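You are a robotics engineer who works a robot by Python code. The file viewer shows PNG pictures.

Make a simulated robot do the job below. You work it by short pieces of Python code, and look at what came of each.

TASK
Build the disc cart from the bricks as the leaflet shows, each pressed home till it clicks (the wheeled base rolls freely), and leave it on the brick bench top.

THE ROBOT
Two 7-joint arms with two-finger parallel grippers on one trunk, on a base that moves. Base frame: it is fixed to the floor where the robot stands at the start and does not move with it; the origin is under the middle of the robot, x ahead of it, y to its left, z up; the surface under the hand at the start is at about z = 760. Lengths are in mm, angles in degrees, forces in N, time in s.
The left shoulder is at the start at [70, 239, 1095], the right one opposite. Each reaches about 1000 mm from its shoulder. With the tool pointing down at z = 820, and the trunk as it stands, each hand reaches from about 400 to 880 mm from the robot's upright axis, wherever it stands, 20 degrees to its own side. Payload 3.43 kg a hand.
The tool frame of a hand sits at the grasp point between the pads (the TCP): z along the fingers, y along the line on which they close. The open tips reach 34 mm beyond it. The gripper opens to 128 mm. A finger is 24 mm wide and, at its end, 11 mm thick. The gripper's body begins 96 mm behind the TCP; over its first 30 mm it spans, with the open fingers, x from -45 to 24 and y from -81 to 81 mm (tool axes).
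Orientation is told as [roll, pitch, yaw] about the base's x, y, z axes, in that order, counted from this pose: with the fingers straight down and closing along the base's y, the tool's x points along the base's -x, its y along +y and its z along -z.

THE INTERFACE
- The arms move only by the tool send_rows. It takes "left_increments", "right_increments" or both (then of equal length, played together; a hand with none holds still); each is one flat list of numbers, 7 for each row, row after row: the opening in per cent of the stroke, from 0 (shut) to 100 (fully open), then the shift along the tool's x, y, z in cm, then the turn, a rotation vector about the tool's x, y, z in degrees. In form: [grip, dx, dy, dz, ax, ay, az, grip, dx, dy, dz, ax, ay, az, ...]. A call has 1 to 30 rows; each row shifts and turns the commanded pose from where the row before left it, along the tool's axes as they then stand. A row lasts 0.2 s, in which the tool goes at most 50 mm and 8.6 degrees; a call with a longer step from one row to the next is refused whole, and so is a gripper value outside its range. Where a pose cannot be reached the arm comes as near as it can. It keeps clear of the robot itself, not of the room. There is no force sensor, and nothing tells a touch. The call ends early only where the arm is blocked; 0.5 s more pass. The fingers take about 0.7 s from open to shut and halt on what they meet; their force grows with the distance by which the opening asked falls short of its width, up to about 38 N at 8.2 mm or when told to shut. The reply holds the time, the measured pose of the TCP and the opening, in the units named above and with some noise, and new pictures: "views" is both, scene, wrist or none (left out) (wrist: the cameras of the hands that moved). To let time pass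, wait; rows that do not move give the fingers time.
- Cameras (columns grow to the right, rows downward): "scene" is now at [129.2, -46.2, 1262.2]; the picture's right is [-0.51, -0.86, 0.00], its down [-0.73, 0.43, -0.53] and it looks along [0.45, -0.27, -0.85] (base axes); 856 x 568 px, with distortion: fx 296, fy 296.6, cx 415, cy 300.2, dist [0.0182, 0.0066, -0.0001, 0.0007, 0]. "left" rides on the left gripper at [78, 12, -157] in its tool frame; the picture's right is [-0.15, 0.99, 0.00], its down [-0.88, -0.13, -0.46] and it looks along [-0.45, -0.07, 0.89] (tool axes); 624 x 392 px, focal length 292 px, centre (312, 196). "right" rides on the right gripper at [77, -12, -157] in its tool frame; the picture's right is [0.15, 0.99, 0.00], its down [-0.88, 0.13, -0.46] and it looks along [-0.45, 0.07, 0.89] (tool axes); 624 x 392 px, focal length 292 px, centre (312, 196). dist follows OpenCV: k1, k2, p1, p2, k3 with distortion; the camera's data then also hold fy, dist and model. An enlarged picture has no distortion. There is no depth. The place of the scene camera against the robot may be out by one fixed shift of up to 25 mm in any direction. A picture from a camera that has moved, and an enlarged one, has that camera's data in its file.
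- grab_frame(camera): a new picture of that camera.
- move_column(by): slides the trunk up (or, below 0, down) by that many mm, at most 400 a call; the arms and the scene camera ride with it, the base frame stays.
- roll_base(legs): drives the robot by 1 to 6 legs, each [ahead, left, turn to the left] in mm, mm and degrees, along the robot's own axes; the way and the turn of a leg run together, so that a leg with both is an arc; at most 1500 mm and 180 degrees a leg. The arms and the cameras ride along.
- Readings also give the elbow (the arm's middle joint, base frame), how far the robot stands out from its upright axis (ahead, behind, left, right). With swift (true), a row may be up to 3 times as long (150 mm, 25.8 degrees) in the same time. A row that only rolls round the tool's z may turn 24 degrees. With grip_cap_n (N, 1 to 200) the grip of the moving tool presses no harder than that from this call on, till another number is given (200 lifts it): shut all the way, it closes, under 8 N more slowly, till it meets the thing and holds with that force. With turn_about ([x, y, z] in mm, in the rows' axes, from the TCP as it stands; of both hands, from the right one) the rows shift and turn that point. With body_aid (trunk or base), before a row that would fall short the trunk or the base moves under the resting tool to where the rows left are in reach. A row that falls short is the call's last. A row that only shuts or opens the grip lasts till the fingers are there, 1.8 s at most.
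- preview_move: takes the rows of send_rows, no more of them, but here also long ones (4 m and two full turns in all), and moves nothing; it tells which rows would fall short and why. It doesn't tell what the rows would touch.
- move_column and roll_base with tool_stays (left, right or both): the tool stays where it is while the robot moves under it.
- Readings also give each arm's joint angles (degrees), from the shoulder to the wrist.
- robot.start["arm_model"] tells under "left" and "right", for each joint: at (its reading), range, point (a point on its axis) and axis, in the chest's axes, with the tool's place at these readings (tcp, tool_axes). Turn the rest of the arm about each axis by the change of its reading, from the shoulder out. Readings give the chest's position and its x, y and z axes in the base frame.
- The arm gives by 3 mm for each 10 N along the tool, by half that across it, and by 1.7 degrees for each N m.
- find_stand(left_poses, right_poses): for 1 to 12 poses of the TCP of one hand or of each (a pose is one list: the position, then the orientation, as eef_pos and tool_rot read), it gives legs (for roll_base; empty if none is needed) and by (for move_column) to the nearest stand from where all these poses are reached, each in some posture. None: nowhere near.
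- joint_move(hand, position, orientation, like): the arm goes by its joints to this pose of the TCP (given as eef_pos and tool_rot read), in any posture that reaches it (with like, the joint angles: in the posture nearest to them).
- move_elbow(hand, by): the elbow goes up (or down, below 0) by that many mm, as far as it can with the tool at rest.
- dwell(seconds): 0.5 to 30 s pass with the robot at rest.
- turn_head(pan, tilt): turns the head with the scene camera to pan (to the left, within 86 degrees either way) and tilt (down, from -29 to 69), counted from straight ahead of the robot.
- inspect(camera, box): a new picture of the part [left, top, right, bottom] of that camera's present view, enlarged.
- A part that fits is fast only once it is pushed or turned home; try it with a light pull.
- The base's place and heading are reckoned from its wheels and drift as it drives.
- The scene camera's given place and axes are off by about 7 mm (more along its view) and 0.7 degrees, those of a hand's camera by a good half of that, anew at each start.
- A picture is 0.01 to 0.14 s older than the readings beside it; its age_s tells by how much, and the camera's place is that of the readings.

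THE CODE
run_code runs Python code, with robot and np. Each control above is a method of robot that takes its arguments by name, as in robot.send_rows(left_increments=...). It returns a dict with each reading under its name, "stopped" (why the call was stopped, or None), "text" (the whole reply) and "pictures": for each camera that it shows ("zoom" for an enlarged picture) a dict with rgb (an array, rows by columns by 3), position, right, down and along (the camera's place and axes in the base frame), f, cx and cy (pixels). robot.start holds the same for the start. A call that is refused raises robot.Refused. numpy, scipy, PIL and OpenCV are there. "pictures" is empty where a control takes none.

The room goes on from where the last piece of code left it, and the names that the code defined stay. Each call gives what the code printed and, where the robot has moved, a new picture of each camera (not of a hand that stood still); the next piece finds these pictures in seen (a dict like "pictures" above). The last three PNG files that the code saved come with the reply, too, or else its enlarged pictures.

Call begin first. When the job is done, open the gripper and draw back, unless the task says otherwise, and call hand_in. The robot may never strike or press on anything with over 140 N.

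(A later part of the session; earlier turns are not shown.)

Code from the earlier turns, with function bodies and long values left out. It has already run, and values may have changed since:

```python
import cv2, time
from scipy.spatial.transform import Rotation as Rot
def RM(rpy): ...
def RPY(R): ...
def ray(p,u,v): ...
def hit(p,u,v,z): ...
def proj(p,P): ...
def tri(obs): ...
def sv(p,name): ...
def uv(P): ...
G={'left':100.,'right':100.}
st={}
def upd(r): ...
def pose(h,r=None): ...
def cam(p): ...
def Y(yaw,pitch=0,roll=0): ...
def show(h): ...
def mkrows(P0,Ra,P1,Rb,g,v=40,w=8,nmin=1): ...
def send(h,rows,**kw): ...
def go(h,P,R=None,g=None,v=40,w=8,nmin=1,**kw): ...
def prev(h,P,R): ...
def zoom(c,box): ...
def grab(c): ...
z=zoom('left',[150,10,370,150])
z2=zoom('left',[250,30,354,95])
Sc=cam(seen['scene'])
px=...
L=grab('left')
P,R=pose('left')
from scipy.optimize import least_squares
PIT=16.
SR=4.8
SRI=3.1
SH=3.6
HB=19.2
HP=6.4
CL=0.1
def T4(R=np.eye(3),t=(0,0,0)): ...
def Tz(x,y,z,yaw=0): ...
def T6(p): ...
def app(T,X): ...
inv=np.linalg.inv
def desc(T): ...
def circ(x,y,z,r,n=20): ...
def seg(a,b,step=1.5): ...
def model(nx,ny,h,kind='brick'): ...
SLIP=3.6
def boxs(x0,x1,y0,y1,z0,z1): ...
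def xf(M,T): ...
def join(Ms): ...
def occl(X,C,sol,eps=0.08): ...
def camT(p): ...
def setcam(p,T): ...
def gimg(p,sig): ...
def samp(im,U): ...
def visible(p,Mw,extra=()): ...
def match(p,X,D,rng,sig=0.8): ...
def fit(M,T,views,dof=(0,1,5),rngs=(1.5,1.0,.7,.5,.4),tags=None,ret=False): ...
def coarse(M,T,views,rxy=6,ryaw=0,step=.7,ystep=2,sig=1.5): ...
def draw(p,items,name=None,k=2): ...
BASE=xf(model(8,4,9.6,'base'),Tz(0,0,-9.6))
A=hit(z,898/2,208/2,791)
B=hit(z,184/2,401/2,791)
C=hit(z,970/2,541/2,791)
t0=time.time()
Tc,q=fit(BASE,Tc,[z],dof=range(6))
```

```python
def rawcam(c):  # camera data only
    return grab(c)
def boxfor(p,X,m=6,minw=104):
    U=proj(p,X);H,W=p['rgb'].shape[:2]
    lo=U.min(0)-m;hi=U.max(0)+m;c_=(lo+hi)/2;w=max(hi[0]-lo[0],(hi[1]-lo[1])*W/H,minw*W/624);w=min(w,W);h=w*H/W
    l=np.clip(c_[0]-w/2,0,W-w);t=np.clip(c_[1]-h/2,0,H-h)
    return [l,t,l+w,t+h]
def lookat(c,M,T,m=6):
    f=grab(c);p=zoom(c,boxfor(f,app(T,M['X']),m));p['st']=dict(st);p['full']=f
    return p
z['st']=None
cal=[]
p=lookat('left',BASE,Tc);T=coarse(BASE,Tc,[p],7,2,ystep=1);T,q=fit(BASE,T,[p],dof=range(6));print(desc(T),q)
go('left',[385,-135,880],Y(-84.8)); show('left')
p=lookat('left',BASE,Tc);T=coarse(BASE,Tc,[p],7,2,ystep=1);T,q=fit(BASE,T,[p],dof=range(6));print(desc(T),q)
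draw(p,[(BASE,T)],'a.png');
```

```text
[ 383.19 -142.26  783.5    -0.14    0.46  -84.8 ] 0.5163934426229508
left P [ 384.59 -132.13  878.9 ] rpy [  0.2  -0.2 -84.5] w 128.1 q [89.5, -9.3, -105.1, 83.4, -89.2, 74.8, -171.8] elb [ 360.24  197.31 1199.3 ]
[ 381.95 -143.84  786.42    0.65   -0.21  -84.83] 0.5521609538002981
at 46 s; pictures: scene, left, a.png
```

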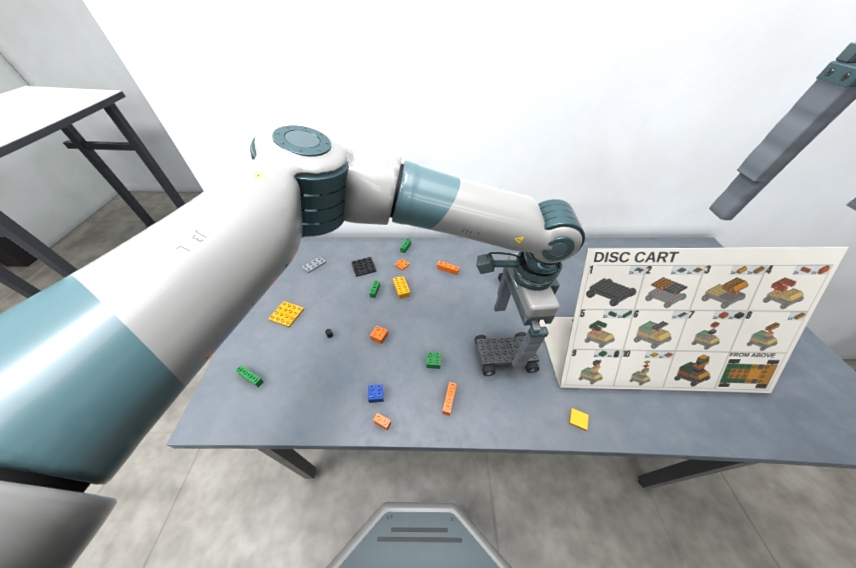

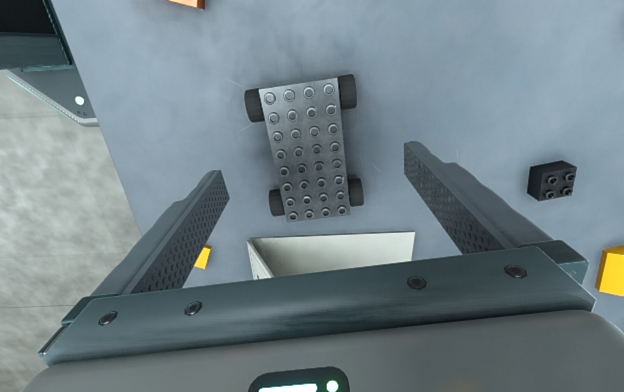

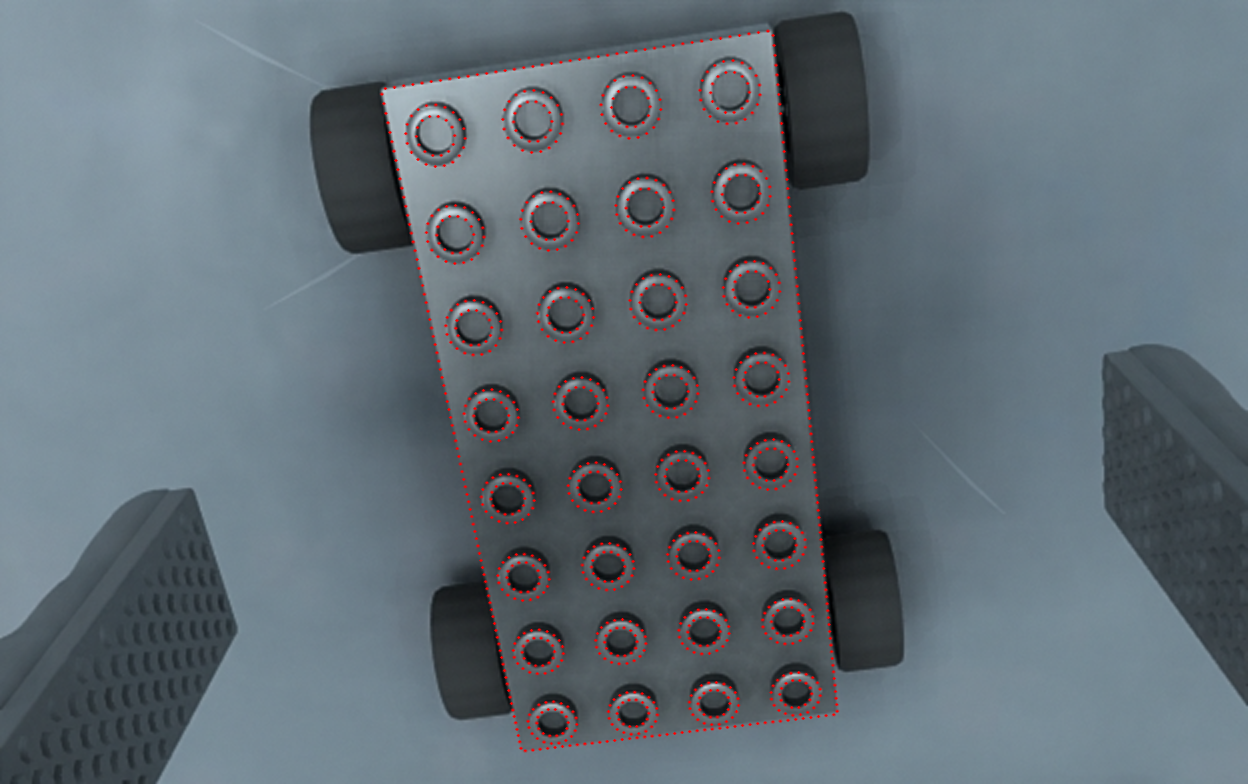

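```python
CMD={}
CMD['left']=T4(Y(-84.8),(385,-135,880))
def mv(h,P=None,R=None,g=None,v=40,w=8,nmin=1,hold=0,**kw):
    T0=CMD[h];P=T0[:3,3] if P is None else np.array(P,float);R=T0[:3,:3] if R is None else R
    if g is not None: G[h]=float(g)
    rows=mkrows(T0[:3,3],T0[:3,:3],P,R,G[h],v,w,nmin)+[[G[h],0,0,0,0,0,0]]*hold
    r=send(h,rows,**kw);CMD[h]=T4(R,P);return r
def rel(h,d,**kw): return mv(h,CMD[h][:3,3]+np.array(d,float),**kw)
def gw(mm): return float(np.clip(mm/1.28,0,100))
def sync(h):
    P,R=pose(h);CMD[h]=T4(R,P)
mv('left',[383,-144,840],g=gw(95),v=20); show('left')
mv('left',[383,-144,808],v=12); show('left')
sv(grab('left'),'a.png')
mv('left',g=0,hold=4,grip_cap_n=20); show('left')
rel('left',[0,0,15],v=8); show('left')
```

```text
time: 46.9
left_eef_pos: [313.9, -258.9, 865.5]
left_tool_rot: [0.2, -0.1, -104.5]
left_width: 95.0
left_joint angles: [86.9, -9.8, -104.6, 82.2, -91.6, 75.5, -172.0]
left_elbow: [404.9, 59.6, 1192.8]
left hand out of reach, approached as far as the arm can: row 2 (row 2: joint 7 at its end (1 is at the shoulder); short by 13.0 mm and 0.0 degrees)
right_eef_pos: [191.0, -442.2, 1211.6]
right_tool_rot: [0.2, 0.1, -20.0]
right_width: 127.8
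right_joint angles: [-15.5, 124.0, 29.9, 114.4, -56.0, 85.9, -143.2]
right_elbow: [-141.0, -510.0, 1454.5]
left joints allow a turn about the tool's z of: [0.0, -340.0]
trunk travel left (down, up): [-696.0, 244.0]
robot x, y, heading: [-99.0, 91.8, -19.8]
stands out: [576.0, 299.0, 306.0, 678.0]
chest position: [-95.9, 92.5, 1219.1]
chest axes: [[0.9403, -0.3404, -0.0037], [0.3404, 0.9403, 0.0025], [0.0026, -0.0036, 1.0]]
head pan, tilt: [-0.1, 50.0]
left P [ 383.52 -135.93  865.5 ] rpy [  0.2  -0.1 -84.5] w 95.0 q [86.9, -9.8, -104.6, 82.2, -91.6, 75.5, -172.0] elb [ 360.1   194.49 1192.8 ]
time: 48.0
left_eef_pos: [314.3, -260.0, 839.1]
left_tool_rot: [0.3, -0.1, -104.5]
left_width: 95.0
left_joint angles: [88.7, -11.4, -111.1, 81.0, -88.4, 69.1, -172.2]
left_elbow: [397.7, 50.7, 1196.7]
left hand out of reach, approached as far as the arm can: row 3 (row 3: joint 7 at its end (1 is at the shoulder); short by 4.0 mm and 0.0 degrees)
right_eef_pos: [191.1, -441.9, 1212.5]
right_tool_rot: [0.2, 0.1, -20.0]
right_width: 127.8
right_joint angles: [-15.3, 124.2, 30.2, 114.0, -55.6, 86.3, -143.3]
right_elbow: [-143.5, -507.5, 1453.0]
left joints allow a turn about the tool's z of: [0.0, -340.0]
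trunk travel left (down, up): [-696.0, 244.0]
robot x, y, heading: [-99.0, 91.8, -19.8]
stands out: [575.0, 299.0, 307.0, 676.0]
chest position: [-95.9, 92.8, 1214.6]
chest axes: [[0.9403, -0.3404, -0.0035], [0.3404, 0.9403, 0.0024], [0.0025, -0.0035, 1.0]]
head pan, tilt: [-0.1, 50.0]
left P [ 384.27 -136.82  839.1 ] rpy [  0.3  -0.1 -84.5] w 95.0 q [88.7, -11.4, -111.1, 81.0, -88.4, 69.1, -172.2] elb [ 356.38  183.66 1196.7 ]
left P [ 382.77 -136.2   836.5 ] rpy [  0.6  -0.1 -84.5] w 0.0 q [88.8, -11.4, -111.2, 81.4, -88.9, 68.9, -171.7] elb [ 356.83  183.3  1195.4 ]
left P [ 383.49 -136.15  850.9 ] rpy [  0.7  -0.1 -84.5] w 0.0 q [89.9, -11.1, -110.3, 82.1, -88.1, 69.8, -171.6] elb [ 355.62  182.54 1200.7 ]
at 54 s; pictures: scene, left, a.png
```

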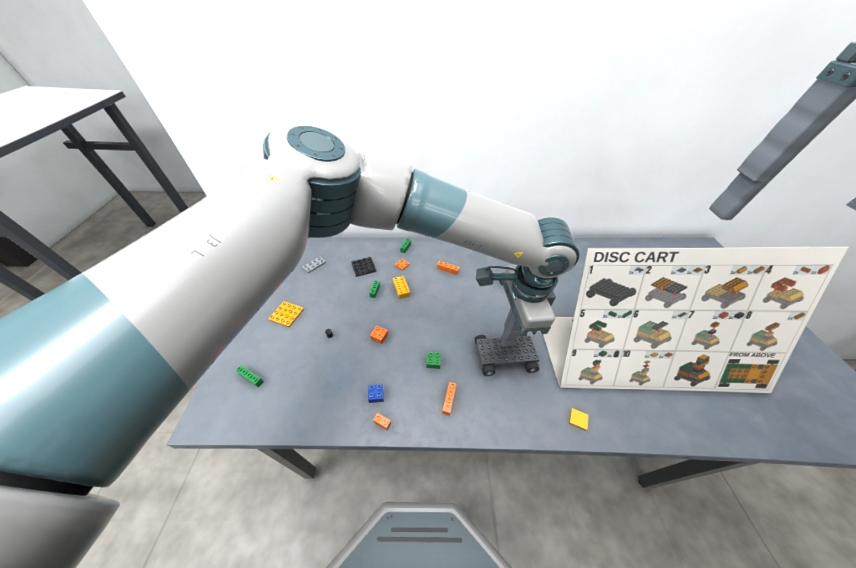

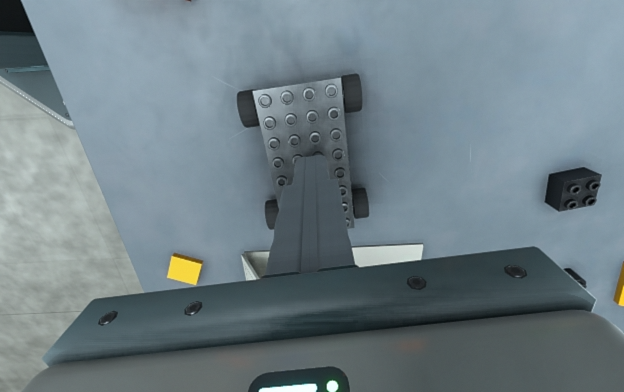

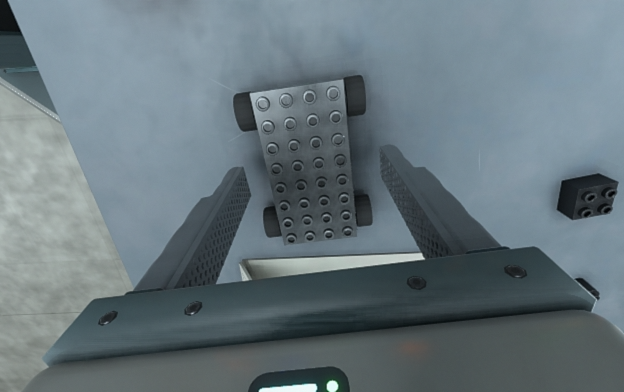

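```python
class Short(Exception): pass
def send(h,rows,**kw):
    for i in range(0,len(rows),30):
        r=upd(robot.send_rows(**{h+'_increments':[float(x) for row in rows[i:i+30] for x in row]},**kw))
        if r.get('stopped') or 'short by' in r['text'] or 'out of reach' in r['text']:
            print([l for l in r['text'].split('\n') if ':' not in l[:30] or 'short' in l or 'block' in l]); sync(h); raise Short(h)
    return r
sync('left')
mv('left',[383,-110,890],Y(-70),g=gw(95),grip_cap_n=200)
r=upd(robot.roll_base(legs=[[70,0,0]],tool_stays='left')); show('left'); print(uv(list(r['robot x, y, heading'])))
sync('left')
print(prev('left',[383,-144,808],Y(-84.8)))
```

```text
left P [ 382.28 -106.79  892.7 ] rpy [ -0.3   0.1 -70. ] w 94.5 q [94.7, -7.6, -108.2, 99.4, -88.3, 70.6, -144.0] elb [ 436.28  209.45 1240.6 ]
[-54.95  59.17 -19.8 ]
every row is in reach
at 57 s; pictures: scene, right, left
```

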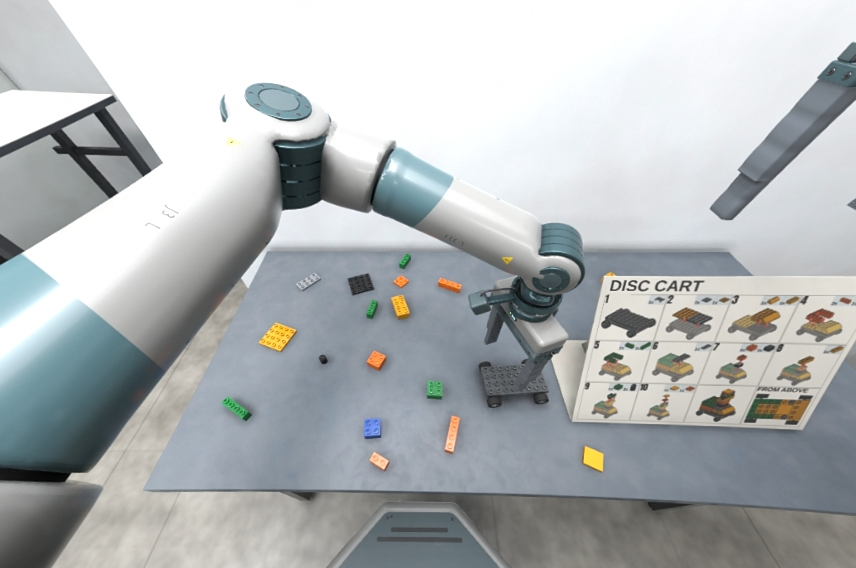

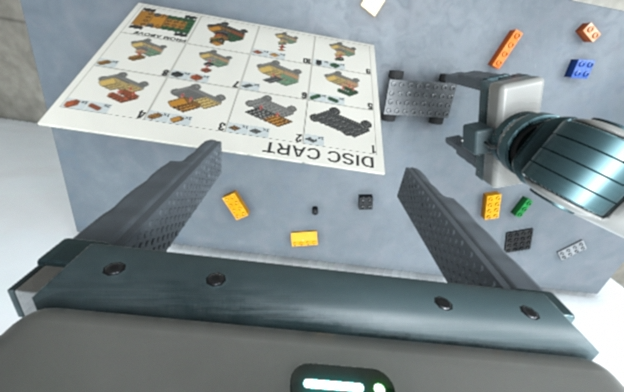

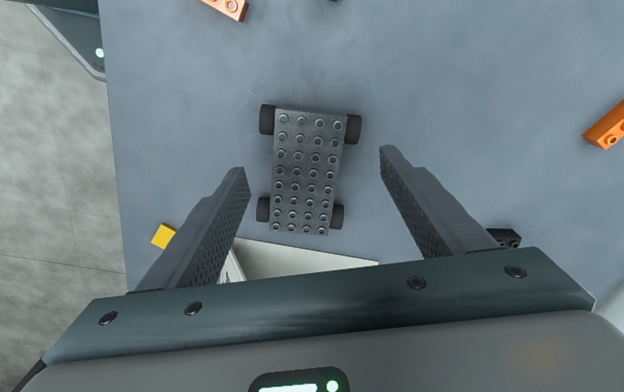

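```python
HE={}
def orth(R):
    U,_,Vt=np.linalg.svd(R);return U@Vt
HE['left']=T4(orth(np.c_[[-.1454,.9894,0],[-.8806,-.1291,-.456],[-.4511,-.0661,.89]]),(78,12,-157))
HE['right']=T4(orth(np.c_[[.1454,.9894,0],[-.8806,.1291,-.456],[-.4511,.0661,.89]]),(77,-12,-157))
def own(p,h):
    p['raw']=camT(p);p['cmd']=CMD[h].copy();p['eef']=T4(*pose(h)[::-1]);p['q']=st[h+'_joint angles'];p['w']=st[h+'_width'];p['h']=h
    return setcam(p,CMD[h]@HE[h])
def full(h): return own(grab(h),h)
FULL={'left':dict(rgb=np.zeros((392,624,3)),f=292.4,cx=312.,cy=196.)};FULL['right']=FULL['left']
def look(h,X,m=6):
    f=setcam(FULL[h],CMD[h]@HE[h]);return own(zoom(h,boxfor(f,X,m)),h)
mv('left',[383,-140,850],Y(-84.8),v=15)
p=look('left',app(Tc,BASE['X']),14);T=coarse(BASE,Tc@Tz(0,0,-1.5),[p],8,2,ystep=1);T,q=fit(BASE,T,[p],dof=range(6));print(desc(T),q)
Tc=T
mv('left',[T[0,3],T[1,3],T[2,3]+22],Y(desc(T)[5]),v=12); show('left')
sv(grab('left'),'a.png')
mv('left',g=0,hold=4,grip_cap_n=20); show('left')
```

```text
[ 381.01 -142.68  787.63   -0.37    0.53  -84.65] 0.4977645305514158
left P [ 381.85 -142.17  807.4 ] rpy [  0.1   0.1 -84.8] w 94.5 q [86.6, -13.7, -113.4, 89.2, -93.6, 67.4, -160.5] elb [ 423.48  164.78 1180.2 ]
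left P [ 381.53 -141.86  807.3 ] rpy [  0.    0.4 -84.6] w 63.0 q [86.5, -13.7, -113.4, 89.0, -93.3, 67.6, -160.6] elb [ 423.48  164.78 1180.2 ]
at 63 s; pictures: scene, left, a.png
```

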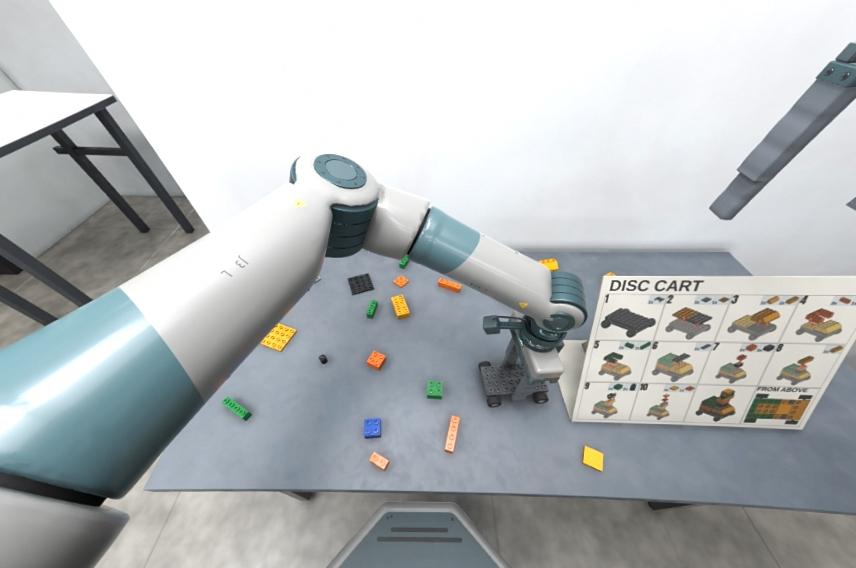

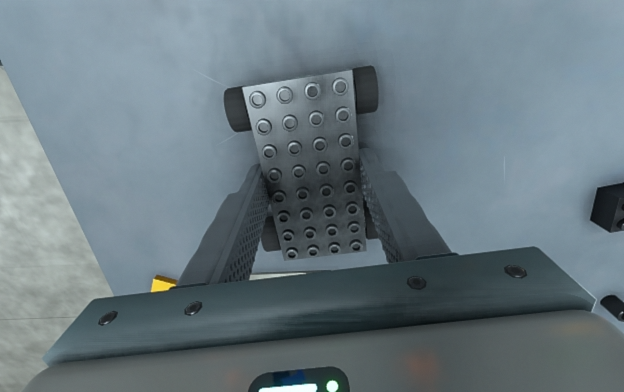

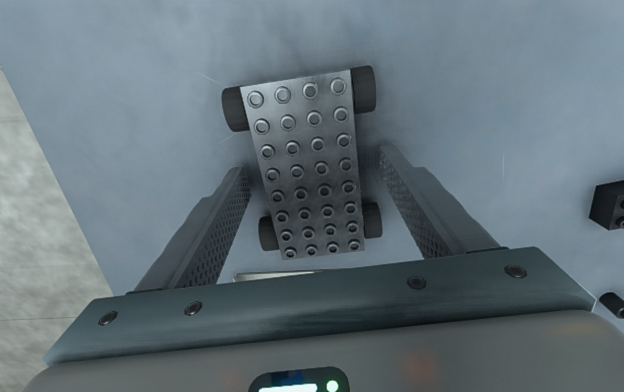

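```python
h='left'
p=look(h,app(Tc,BASE['X']),8);T=coarse(BASE,Tc,[p],4,2,ystep=1);T,q=fit(BASE,T,[p],dof=range(6));print(desc(T),q)
pgrip=p;Tin=inv(CMD[h])@T;print('in tool',desc(Tin))
z0=CMD[h][2,3]
rel(h,[0,0,25],v=10)
print(prev(h,[480,-50,z0],Y(-70)))
mv(h,[480,-50,z0+25],Y(-70),v=25,w=4); show(h)
mv(h,[480,-50,z0+4],v=10); mv(h,[480,-50,z0],v=2);show(h)
mv(h,g=gw(90),hold=3)
Tc=CMD[h]@Tin
rel(h,[0,0,50],v=20)
p=look(h,app(Tc,BASE['X']),8);T=coarse(BASE,Tc,[p],4,2,ystep=1);T,q=fit(BASE,T,[p],dof=range(6));print(desc(Tc),desc(T),q)
Tc=T
```

```text
[ 382.09 -143.54  788.64    0.37   -0.55  -84.49] 0.5387481371087929
in tool [  -0.95    0.99   20.99 -179.63    0.55  179.84]
every row is in reach
left P [480.78 -47.32 833.8 ] rpy [ -0.1  -0.1 -69.9] w 63.0 q [89.3, -0.1, -111.9, 89.4, -90.7, 67.9, -160.2] elb [ 442.45  267.03 1200.3 ]
left P [480.27 -47.08 808.8 ] rpy [ -0.1   0.1 -69.9] w 63.0 q [88.1, -1.2, -114.5, 87.7, -91.1, 65.4, -160.4] elb [ 442.33  258.9  1185.6 ]
[481.26 -50.56 788.64   0.37  -0.55 -69.84] [479.53 -51.07 788.6    0.71   0.19 -69.89] 0.5566318926974665
at 70 s; pictures: scene, left, 083_zoom.png, 091_zoom.png
```

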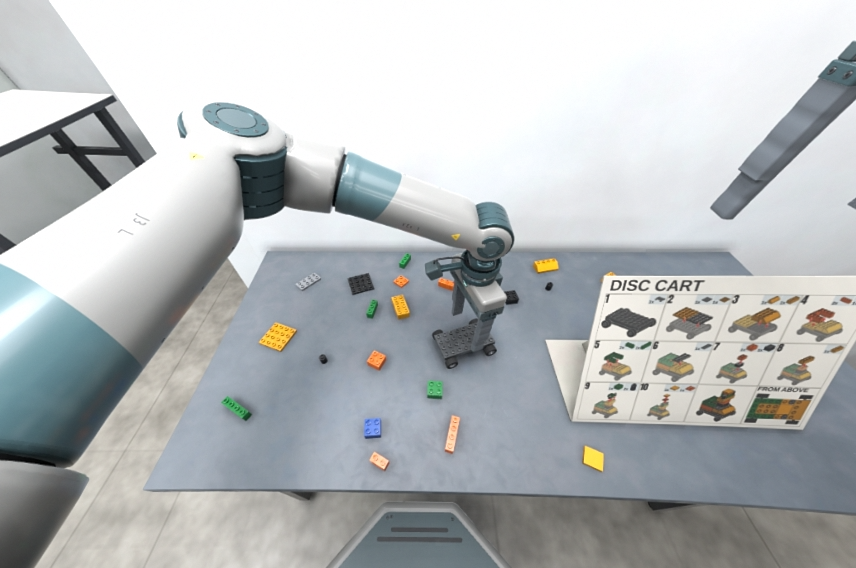

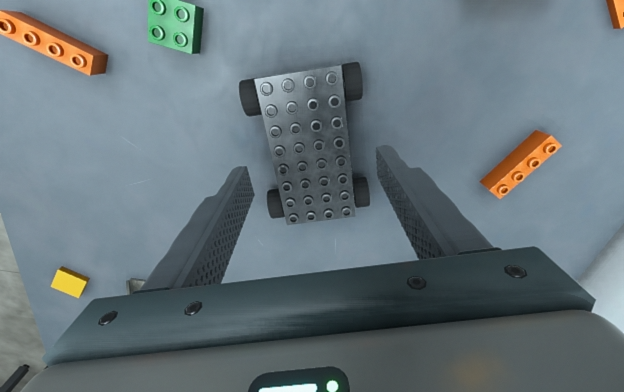

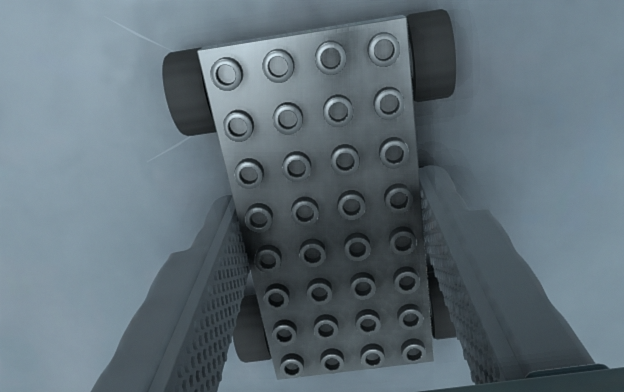

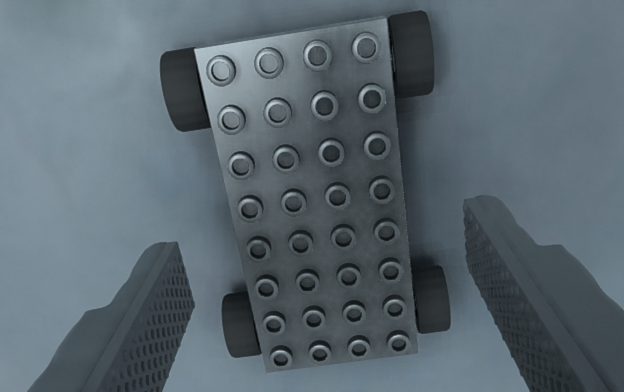

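```python
def Rt(yaw,ty=0,tx=0): return Y(yaw)@Rot.from_euler('y',ty,degrees=True).as_matrix()@Rot.from_euler('x',tx,degrees=True).as_matrix()
cal=[]
ctr=Tc[:3,3].copy()
def calview(yaw,ty,tx,d,ox=0,oy=0):
    R=Rt(yaw,ty,tx);P=ctr-R@np.array([ox,oy,d])
    mv(h,P,R,g=100)
    p=look(h,app(Tc,BASE['X']),12);T=coarse(BASE,Tc,[p],5,1,ystep=1);T,q=fit(BASE,T,[p],dof=range(6));p['T']=T
    print((yaw,ty,tx,d),desc(T),round(q,2),'eef-cmd',desc(inv(p['cmd'])@p['eef']),'raw',desc(p['raw']@inv(camT(p))@T)[:3]);cal.append(p)
for a in [(-60,0,0,70),(-20,0,0,70),(20,0,0,70),(20,0,0,130,20),(20,-25,0,90,15),(20,20,0,90,15),(20,0,18,100,15),(20,0,-18,100,15),(65,0,0,70),(110,0,0,70),(110,0,0,130,20),(155,0,0,70),(200,0,0,70)]:
    calview(*a)
show(h); sv(np.zeros((8,8,3)),'a.png')
```

```text
(-60, 0, 0, 70) [479.97 -50.03 789.32   0.49   0.05 -70.19] 0.55 eef-cmd [-0.27  1.53  1.8  -0.1  -0.2  -0.3 ] raw [481.71 -48.03 787.24]
(-20, 0, 0, 70) [481.39 -48.11 789.42  -0.61  -0.25 -70.03] 0.49 eef-cmd [-0.54  0.07  1.5  -0.2   0.3  -0.3 ] raw [481.89 -47.64 787.04]
(20, 0, 0, 70) [480.11 -47.42 789.95  -0.4   -0.46 -69.88] 0.61 eef-cmd [-2.15  1.1   1.7  -0.2   0.1  -0.  ] raw [482.79 -46.6  786.54]
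(20, 0, 0, 130) [480.49 -45.87 789.44  -0.67  -0.38 -69.77] 0.62 eef-cmd [ 0.05 -1.2   1.4  -0.1   0.1   0.1 ] raw [482.11 -45.89 785.75]
(20, -25, 0, 90) [482.35 -45.92 789.55   0.35   1.14 -70.76] 0.32 eef-cmd [ 1.06  0.1   2.27  0.16  0.1  -0.09] raw [484.   -45.31 786.42]
(20, 20, 0, 90) [479.33 -46.12 790.41   0.12  -0.49 -69.72] 0.78 eef-cmd [-1.67 -0.7   3.48 -0.03  0.1   0.09] raw [481.48 -47.96 787.04]
(20, 0, 18, 100) [480.85 -48.06 789.44  -1.14  -0.45 -69.95] 0.57 eef-cmd [ 0.15 -0.17  1.42 -0.   -0.22  0.28] raw [482.38 -48.34 788.6 ]
(20, 0, -18, 100) [480.87 -45.88 788.56  -0.19  -0.13 -70.02] 0.59 eef-cmd [-0.25  1.53  1.45 -0.1   0.16 -0.16] raw [481.61 -44.36 785.93]
(65, 0, 0, 70) [478.6  -44.65 785.22  -0.74   1.38 -69.29] 0.4 eef-cmd [-0.82 -1.66  1.5   0.4   0.1  -0.1 ] raw [482.07 -45.12 782.37]
(110, 0, 0, 70) [476.79 -46.79 788.99   0.05  -0.17 -69.76] 0.5 eef-cmd [ 0.5  -1.75  1.4   0.3  -0.1   0.  ] raw [479.26 -45.03 785.77]
(110, 0, 0, 130) [478.6  -45.34 786.9    0.82  -1.56 -70.08] 0.44 eef-cmd [ 0.8   0.05  0.1   0.1   0.2  -0.2 ] raw [479.46 -44.73 784.52]
(155, 0, 0, 70) [477.34 -47.33 785.61  -0.02   0.88 -70.01] 0.46 eef-cmd [-0.25  0.67  3.9   0.2  -0.2   0.  ] raw [477.67 -46.65 782.94]
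(200, 0, 0, 70) [478.44 -49.06 788.75   0.9    0.03 -69.76] 0.66 eef-cmd [-0.15 -0.    0.9  -0.    0.1   0.  ] raw [478.43 -47.   787.49]
left P [479.4  -51.12 857.7 ] rpy [   0.     0.1 -160. ] w 128.1 q [103.0, -6.3, -126.1, 90.6, -74.6, 53.4, 107.6] elb [ 431.1   222.78 1294.1 ]
at 89 s; pictures: scene, left, a.png
```

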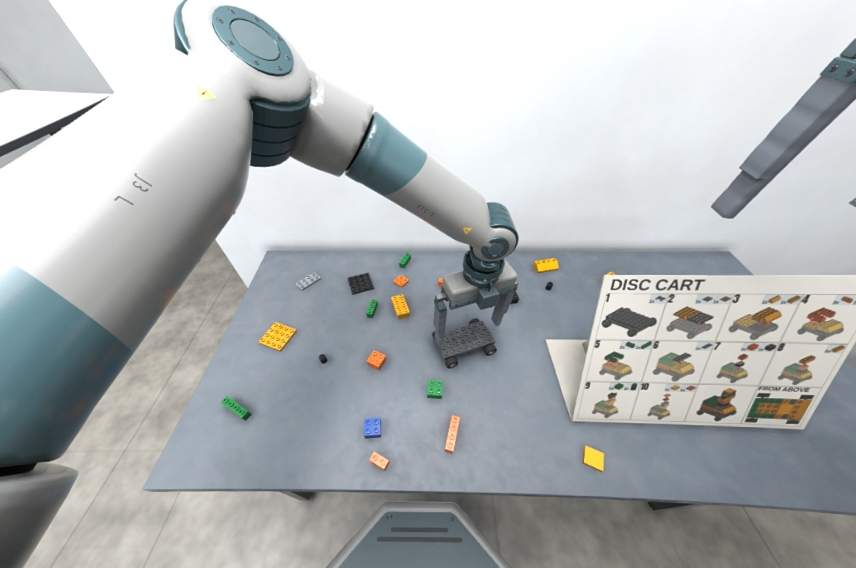

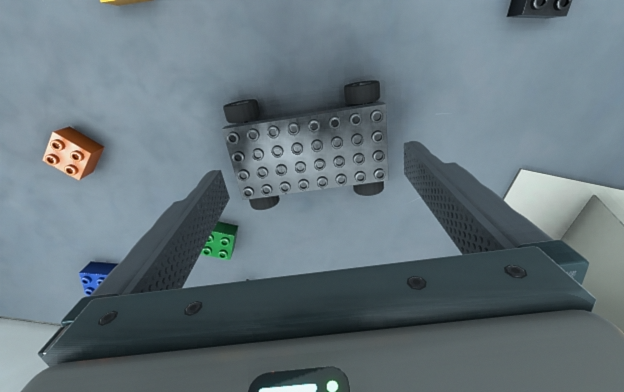

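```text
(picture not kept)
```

```python
def escore(M,T,p,tags=None):
    Mw=xf(M,T);idx=visible(p,Mw,p.get('occ',()))
    if tags is not None: idx=idx[np.isin(M['tag'][idx],tags)]
    X=Mw['X'][idx];D=Mw['D'][idx];U=proj(p,X);t=proj(p,X+D*.1)-U;t/=np.linalg.norm(t,axis=1)[:,None];N=np.c_[-t[:,1],t[:,0]]
    im=gimg(p,.8);g=np.linalg.norm(samp(im,(U+.5*N)[None])-samp(im,(U-.5*N)[None]),axis=2)[0]
    return np.sqrt(g).mean()
def mkbase(): return xf(model(8,4,9.6,'base'),Tz(0,0,-9.6))
for SH in(3.2,3.6,4,4.4,4.8):
  for SR,SRI in((4.6,3.0),(4.7,3.1)):
    B_=mkbase();o=[]
    for k in(0,2,4,5,8,9,12):
        p=cal[k];T,q=fit(B_,p['T'],[p],dof=range(6),rngs=(1,.6,.4));o.append((q,escore(B_,T,p)))
    print(SH,SR,SRI,np.array(o)[:,0],np.array(o).mean(0))
p=cal[4];im=draw(p,[(BASE,p['T'])],k=3);sv(im[200:900,400:1500],'a.png')
```

```text
3.2 4.6 3.0 [0.72 0.78 0.33 0.68 0.4  0.73 0.8 ] [0.63 4.6 ]
3.2 4.7 3.1 [0.62 0.71 0.32 0.7  0.41 0.59 0.74] [0.58 4.55]
3.6 4.6 3.0 [0.74 0.82 0.34 0.71 0.4  0.74 0.82] [0.65 4.65]
3.6 4.7 3.1 [0.65 0.75 0.33 0.72 0.41 0.62 0.75] [0.6 4.6]
4 4.6 3.0 [0.76 0.86 0.6  0.71 0.4  0.76 0.81] [0.7  4.91]
4 4.7 3.1 [0.64 0.78 0.39 0.75 0.41 0.61 0.78] [0.62 4.65]
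4.4 4.6 3.0 [0.75 0.82 0.84 0.72 0.39 0.73 0.82] [0.72 4.91]
4.4 4.7 3.1 [0.63 0.76 0.72 0.76 0.4  0.59 0.74] [0.66 4.83]
4.8 4.6 3.0 [0.73 0.79 0.82 0.75 0.37 0.71 0.8 ] [0.71 4.86]
4.8 4.7 3.1 [0.6  0.69 0.66 0.81 0.39 0.55 0.75] [0.63 4.79]
at 89 s; pictures: a.png
```

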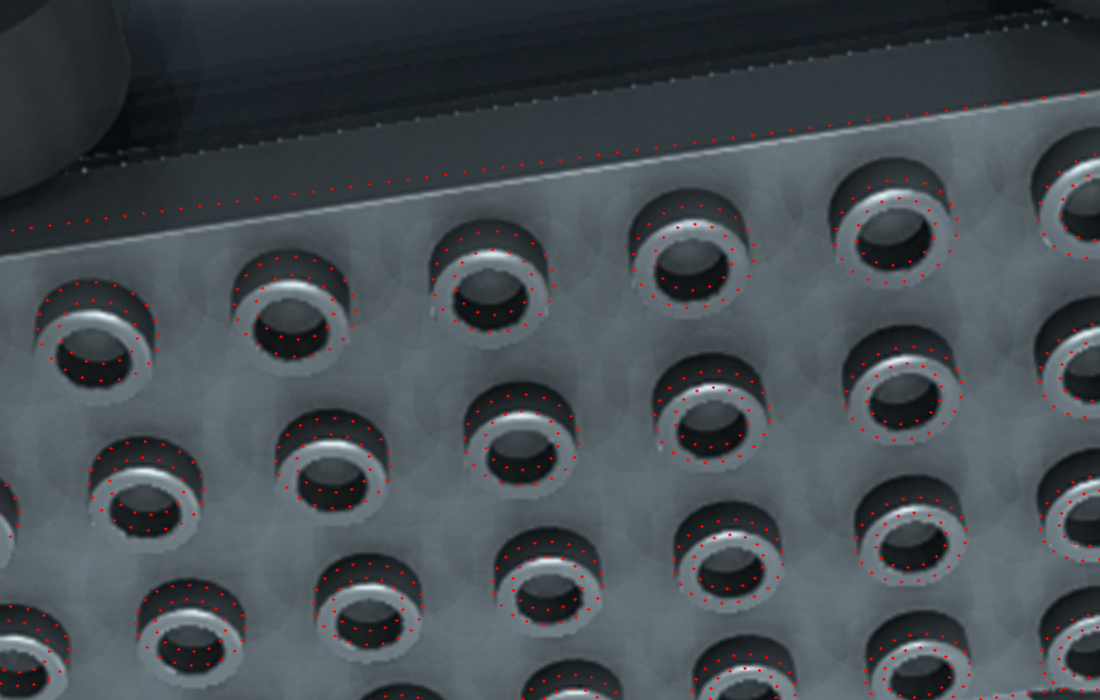

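```python
_model0=model
def model(nx,ny,h,kind='brick'):
    M=_model0(nx,ny,h,kind)
    E=[circ(s[1],s[2],h,SR) for _,s in M['sol'] if s[0]=='c' and s[4]==h]
    if E:
        M['X']=np.vstack([M['X']]+[e[0] for e in E]);M['D']=np.vstack([M['D']]+[e[1] for e in E]);M['tag']=np.r_[M['tag'],np.full(20*len(E),5)]
    return M
SH,SR,SRI,CL=4.4,4.65,3.0,.1
BASE=mkbase()
def robust(M,T0,views,dof,rxy=4,ryaw=1,dzs=(0,),ystep=1):
    best=None
    for dz in dzs:
        T=T0.copy();T[2,3]+=dz
        T=coarse(M,T,views,rxy,ryaw,ystep=ystep,step=.5 if rxy<7 else .8)
        T,q=fit(M,T,views,dof=[d for d in dof if d in(0,1,2,5)],rngs=(.8,.5));T,q=fit(M,T,views,dof=dof,rngs=(.5,.4,.35))
        s=np.mean([escore(M,T,p) for p in views])
        if best is None or s>best[0]: best=(s,T,q)
    return best[1],best[2]
Tc=Tz(479.5,-47.5,788.5,-69.9)
for p in cal:
    T,q=robust(BASE,Tc,[p],range(6),dzs=(-2,0,2));p['T']=T;print(desc(T),round(q,2))
# geometry
for it in range(2):
    dat=[fit(BASE,p['T'],[p],dof=range(6),rngs=(.4,),ret=True) for p in cal]
    X0=BASE['X'];tg=BASE['tag'];cen=np.c_[(np.floor(X0[:,0]/16)+.5)*16,(np.floor(X0[:,1]/16)+.5)*16];rad=X0[:,:2]-cen;rad/=np.linalg.norm(rad,axis=1)[:,None]
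    nrm=np.c_[BASE['D'][:,1],-BASE['D'][:,0]]
    def res(x):
        X=X0.copy();X[tg<2,2]+=x[0];X[tg==0,:2]+=x[1]*rad[tg==0];X[tg==1,:2]+=x[2]*rad[tg==1];X[tg==5,:2]+=x[3]*rad[tg==5];X[tg==2,:2]+=x[4]*nrm[tg==2]
        o=[]
        for k,(T,q,d) in enumerate(dat):
            p,idx,U,N,w,ppm=d[0];o.append(((proj(p,app(T@T6(x[5+6*k:11+6*k]),X[idx]))-U)*N).sum(1)/ppm*w)
        return np.concatenate(o)
    so=least_squares(res,np.zeros(5+6*len(dat)),loss='cauchy',f_scale=.1,max_nfev=15);print(so.x[:5]+[SH,SR,SRI,SR,-CL])
    SH+=so.x[0];BASE=mkbase()
```

```text
[479.92 -49.85 789.16   0.03   0.06 -70.16] 0.72
[481.27 -48.03 789.1    0.06  -0.38 -70.05] 0.72
[480.01 -47.41 789.72   0.13  -0.39 -69.85] 0.83
[480.35 -45.88 789.27   0.19  -0.38 -69.76] 0.77
[482.44 -46.03 790.48  -0.07  -0.04 -70.07] 0.86
[479.29 -46.1  790.39   0.7   -0.48 -69.69] 0.78
[480.73 -47.88 789.    -0.43  -0.24 -69.87] 0.77
[480.75 -46.16 788.71   0.23  -0.08 -70.02] 0.82
[478.34 -44.85 788.95   0.02   0.22 -69.75] 0.8
[476.86 -46.97 788.9   -0.07  -0.13 -69.76] 0.68
[478.41 -45.28 788.45   0.05   0.13 -69.92] 0.64
[477.62 -47.45 789.23   0.15   0.13 -69.89] 0.65
[478.53 -49.06 788.43   0.11   0.01 -69.78] 0.83
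[ 3.75  4.57  2.98  4.74 -0.32]
[ 3.73  4.57  2.98  4.75 -0.31]
at 89 s; pictures: none, as the robot has not moved
```

```python
SH,SR,SRI,CL=3.75,4.6,3.0,.28
def model(nx,ny,h,kind='brick'):
    M=_model0(nx,ny,h,kind)
    E=[circ(s[1],s[2],h,4.75) for _,s in M['sol'] if s[0]=='c' and s[4]==h]
    if E:
        M['X']=np.vstack([M['X']]+[e[0] for e in E]);M['D']=np.vstack([M['D']]+[e[1] for e in E]);M['tag']=np.r_[M['tag'],np.full(20*len(E),5)]
    return M
BASE=mkbase()
for p in cal:
    p['T'],q=fit(BASE,p['T'],[p],dof=range(6),rngs=(.5,.35));p['Tcam']=inv(camT(p))@p['T']
def d6(T): return np.r_[T[:3,3],np.degrees(Rot.from_matrix(T[:3,:3]).as_rotvec())]
HE0={k:v.copy() for k,v in HE.items()}
def src(p,k):
    if k=='cmd': return p['cmd']
    if k=='eef': return p['eef']
    if k=='raw': return p['raw']@inv(HE0['left'])
    if k=='cmdP+eefR': return T4(p['eef'][:3,:3],p['cmd'][:3,3])
    if k=='avg': return T4(p['eef'][:3,:3],(p['cmd'][:3,3]+p['eef'][:3,3]+src(p,'raw')[:3,3])/3)
sol={}
for k in('cmd','eef','raw','cmdP+eefR','avg'):
    def res(x,w=3):
        Tk=Tc@T6(x[6:12]);o=[]
        for p in cal:
            Tm=p['Tcam'].copy();Tm[:3,3]*=1+x[12]/100
            o.append(d6(inv(Tk)@src(p,k)@HE0['left']@T6(x[:6])@Tm)*[1,1,1,w,w,w])
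        return np.concatenate(o)
    so=least_squares(res,np.zeros(13));r_=res(so.x,1).reshape(-1,6);sol[k]=so.x
    print(k,'dHE',so.x[:6],'pos',(HE0['left']@T6(so.x[:6]))[:3,3],'scale%',round(so.x[12],2),'Tc',desc(Tc@T6(so.x[6:12])),'rms',r_.std(0))
    Hn=HE0['left']@T6(so.x[:6]);print('   gripped cart in tool',desc(Hn@inv(HE0['left'])@Tin))
```

```text
cmd dHE [-0.79 -0.21 -3.15 -0.05 -0.07  0.26] pos [  79.72   11.46 -159.71] scale% -0.26 Tc [479.09 -47.73 793.32   0.06  -0.11 -70.14] rms [0.63 0.65 0.62 0.25 0.19 0.13]
   gripped cart in tool [   0.64    0.23   18.22 -179.58    0.61 -179.9 ]
eef dHE [-1.21  0.23 -6.14 -0.15  0.02  0.22] pos [  80.74   11.18 -162.57] scale% 0.57 Tc [479.71 -47.64 792.57   0.15  -0.06 -70.01] rms [0.47 0.53 0.59 0.2  0.11 0.09]
   gripped cart in tool [   1.32    0.2    15.21 -179.54    0.71 -179.98]
raw dHE [-0.56 -0.26 -3.5  -0.12  0.05  0.2 ] pos [  79.89   11.71 -159.99] scale% -0.69 Tc [480.36 -46.89 792.11   0.11  -0.05 -70.06] rms [0.56 0.45 0.68 0.2  0.13 0.07]
   gripped cart in tool [   0.53    0.85   17.83 -179.51    0.69  179.99]
cmdP+eefR dHE [-1.03 -0.49 -2.92 -0.12  0.01  0.23] pos [  79.89   11.24 -159.37] scale% -0.35 Tc [479.15 -47.64 793.31   0.14  -0.07 -70.02] rms [0.6  0.58 0.61 0.19 0.11 0.09]
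   gripped cart in tool [   0.55    0.23   18.44 -179.54    0.69 -179.96]
avg dHE [-0.87 -0.2  -4.13 -0.13  0.    0.23] pos [  80.17   11.44 -160.58] scale% -0.16 Tc [479.75 -47.39 792.62   0.14  -0.06 -70.03] rms [0.24 0.26 0.34 0.19 0.11 0.09]
   gripped cart in tool [   0.79    0.43   17.22 -179.54    0.7  -179.96]
at 89 s; pictures: none, as the robot has not moved
```

```python
HE['left']=HE0['left']@T6(sol['avg'][:6]); Tc=Tz(479.75,-47.4,792.6,-70.03)
def est(p):
    h=p['h'];P=(p['cmd'][:3,3]+p['eef'][:3,3]+(p['raw']@inv(HE0[h]))[:3,3])/3
    return T4(p['eef'][:3,:3],P)
mv(h,[480,-50,900],Y(110));
a=own(zoom(h,[160,150,264,215]),h);b=own(zoom(h,[385,125,489,190]),h)
mv(h,g=gw(30),hold=4);print(st['left_width'])
c_=own(zoom(h,[260,135,364,200]),h)
def mark(p,pts):
    im=np.asarray(p['rgb']).astype(np.uint8).copy()
    for X in pts:
        u=proj(p,app(p['cmd'],np.array(X,float)));cv2.drawMarker(im,(int(u[0]),int(u[1])),(255,0,0),cv2.MARKER_CROSS,9)
    return im
def tips(w): return [(x,s*(w/2+t),34) for x in(-12,12) for s in(-1,1) for t in(0,11)]
sv(np.vstack([np.hstack([mark(a,tips(128.1)),mark(b,tips(128.1))]),np.hstack([mark(c_,tips(st['left_width'])),0*c_['rgb']])]),'a.png')
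```

```text
29.7
at 97 s; pictures: scene, left, a.png
```

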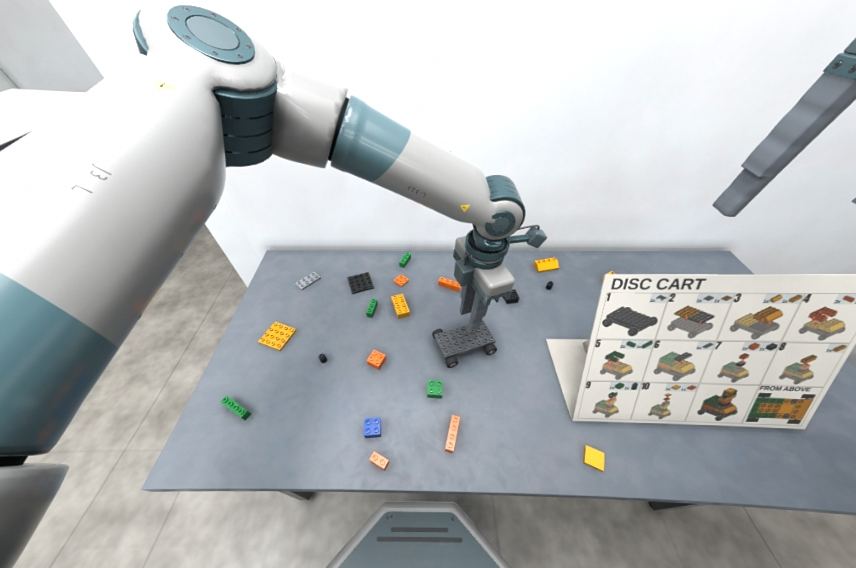

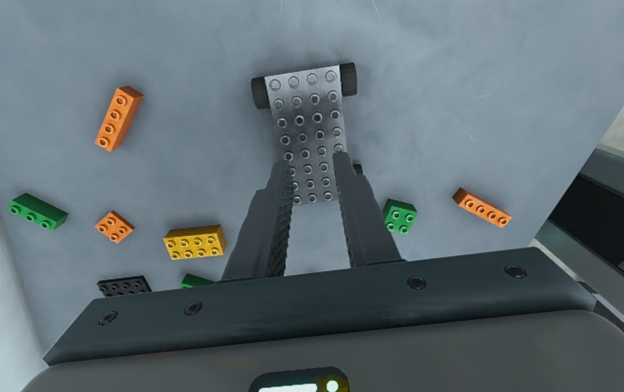

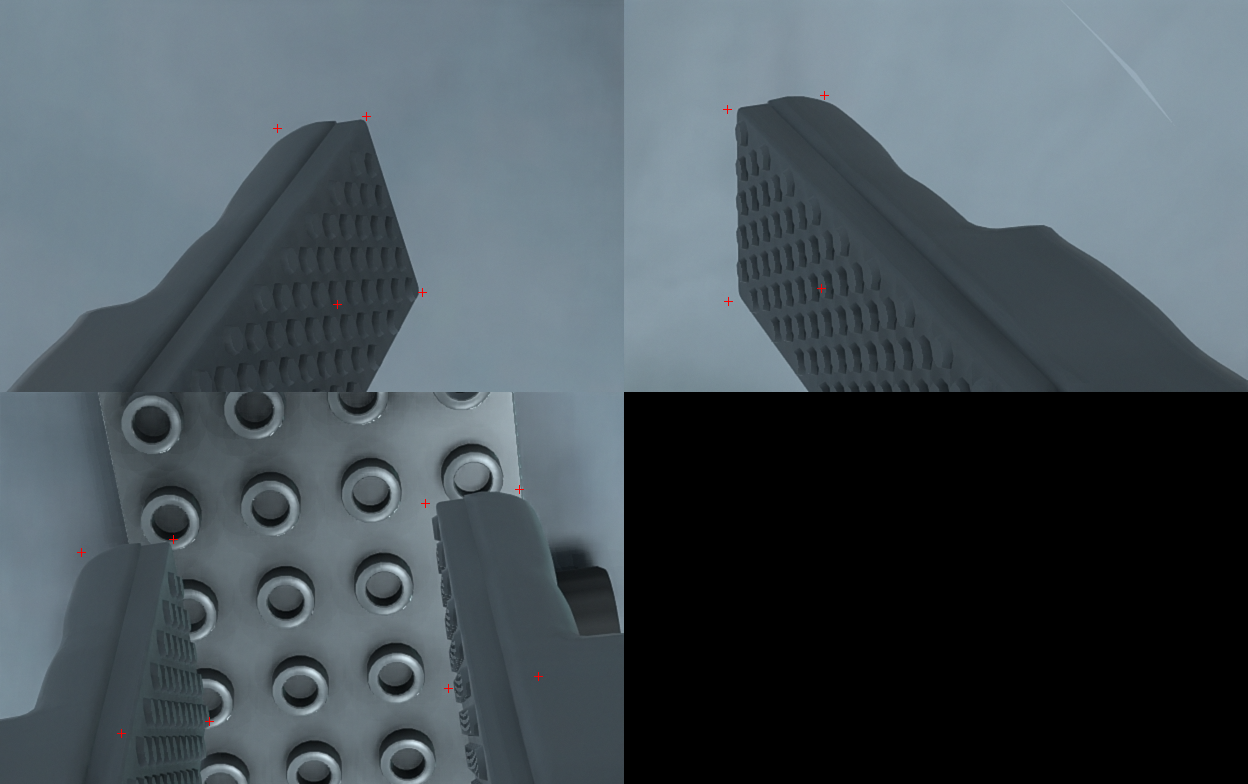

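```python
HE['left'][1,3]-=.4
sync('right')
print(prev('right',[160,-480,1200],Y(-20)))
mv('right',[160,-480,1200],Y(-20),g=0); show('right')
mv('left',[560,250,960],Y(20),g=100); show('left')
f1=full('left')
```

```text
every row is in reach
right P [ 159.1  -481.85 1198.1 ] rpy [ -0.2  -0.2 -20. ] w 0.1 q [60.6, 123.4, -33.6, 129.4, -57.9, 102.1, -142.5] elb [-164.17 -549.17 1347.7 ]
left P [559.86 249.11 958.9 ] rpy [-0.4  0.2 20.2] w 127.8 q [104.9, 34.8, -115.0, 100.4, -80.4, 71.6, -98.5] elb [ 371.42  516.59 1296.1 ]
at 103 s; pictures: scene, right, left
```

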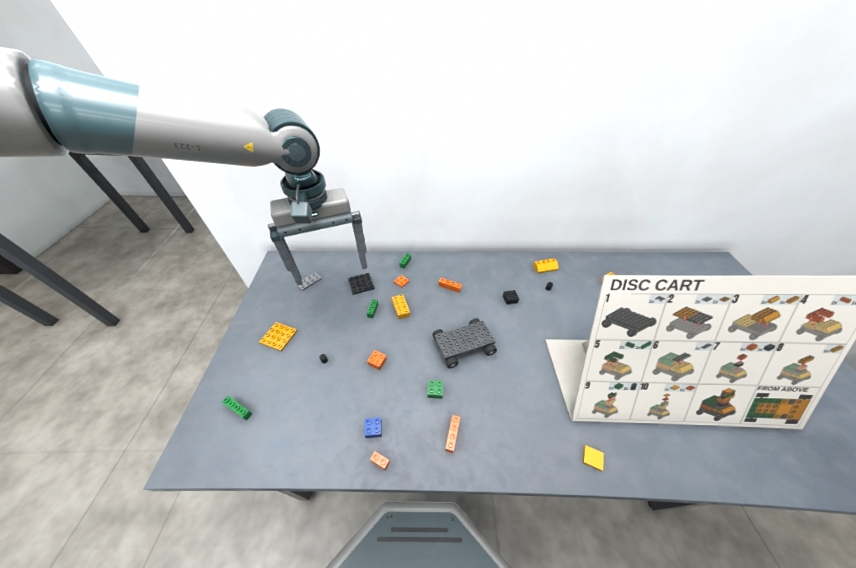

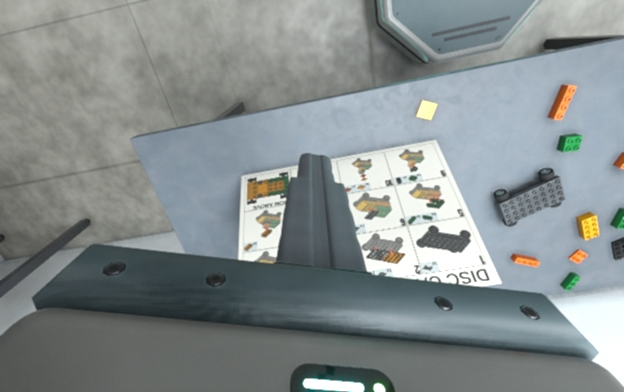

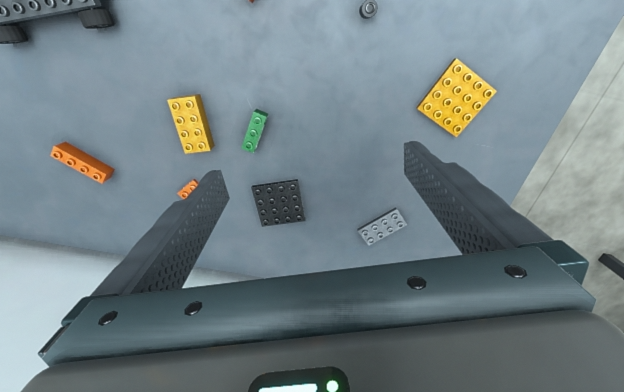

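```python
ZT=762.5
def init2(p,a,b,hh):
    A=hit(p,*a,ZT+hh);B=hit(p,*b,ZT+hh);return Tz(*((A+B)/2)[:2],ZT,np.degrees(np.arctan2(*(B-A)[[1,0]])))
PT={}
PT['y44']=init2(f1,(437,83),(477,114),HP)
PT['k44']=init2(f1,(256,205),(302,201),HP)
PT['gr24']=init2(f1,(363,237),(402,217),HP)
PT['y24a']=init2(f1,(183,98),(196,153),HB)
PT['g13b']=init2(f1,(260,113),(249,152),HB)
PT['o14a']=init2(f1,(53,150),(104,179),HB)
for k,T in PT.items(): print(k,desc(T))
def lk(h,X,m=8):
    p=look(h,X,m);return setcam(p,est(p)@HE[h])
M=model(4,4,HP);T=PT['y44'];yw=desc(T)[5]%90;print(yw)
vs=[]
for ty in(0,-35):
    R=Rt(yw,ty);mv(h,T[:3,3]-R@[0,0,85],R)
    p=lk(h,app(T,M['X']));T1,q=robust(M,T,[p],(0,1,2,5),rxy=5,ryaw=4,dzs=(-2,0,2));print(desc(T1),q);p['T']=T1;vs.append(p)
    if ty==0: T=T1
sv(np.vstack([draw(p,[(M,p['T'])],k=1.5) for p in vs]),'a.png')
```

```text
y44 [501.29 409.4  762.5    0.     0.    68.99]
k44 [677.88 227.32 762.5    0.     0.   107.02]
gr24 [687.76 378.05 762.5    0.     0.   134.58]
y24a [591.2  111.19 762.5    0.     0.    13.98]
g13b [583.89 185.45 762.5    0.     0.    -8.79]
o14a [666.27 -22.02 762.5    0.     0.    63.47]
68.98503685736465
[504.11 406.26 759.19   0.     0.    69.36] 0.9652631578947368
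[503.25 406.38 760.06   0.     0.    69.31] 0.944206008583691
at 106 s; pictures: scene, left, a.png
```

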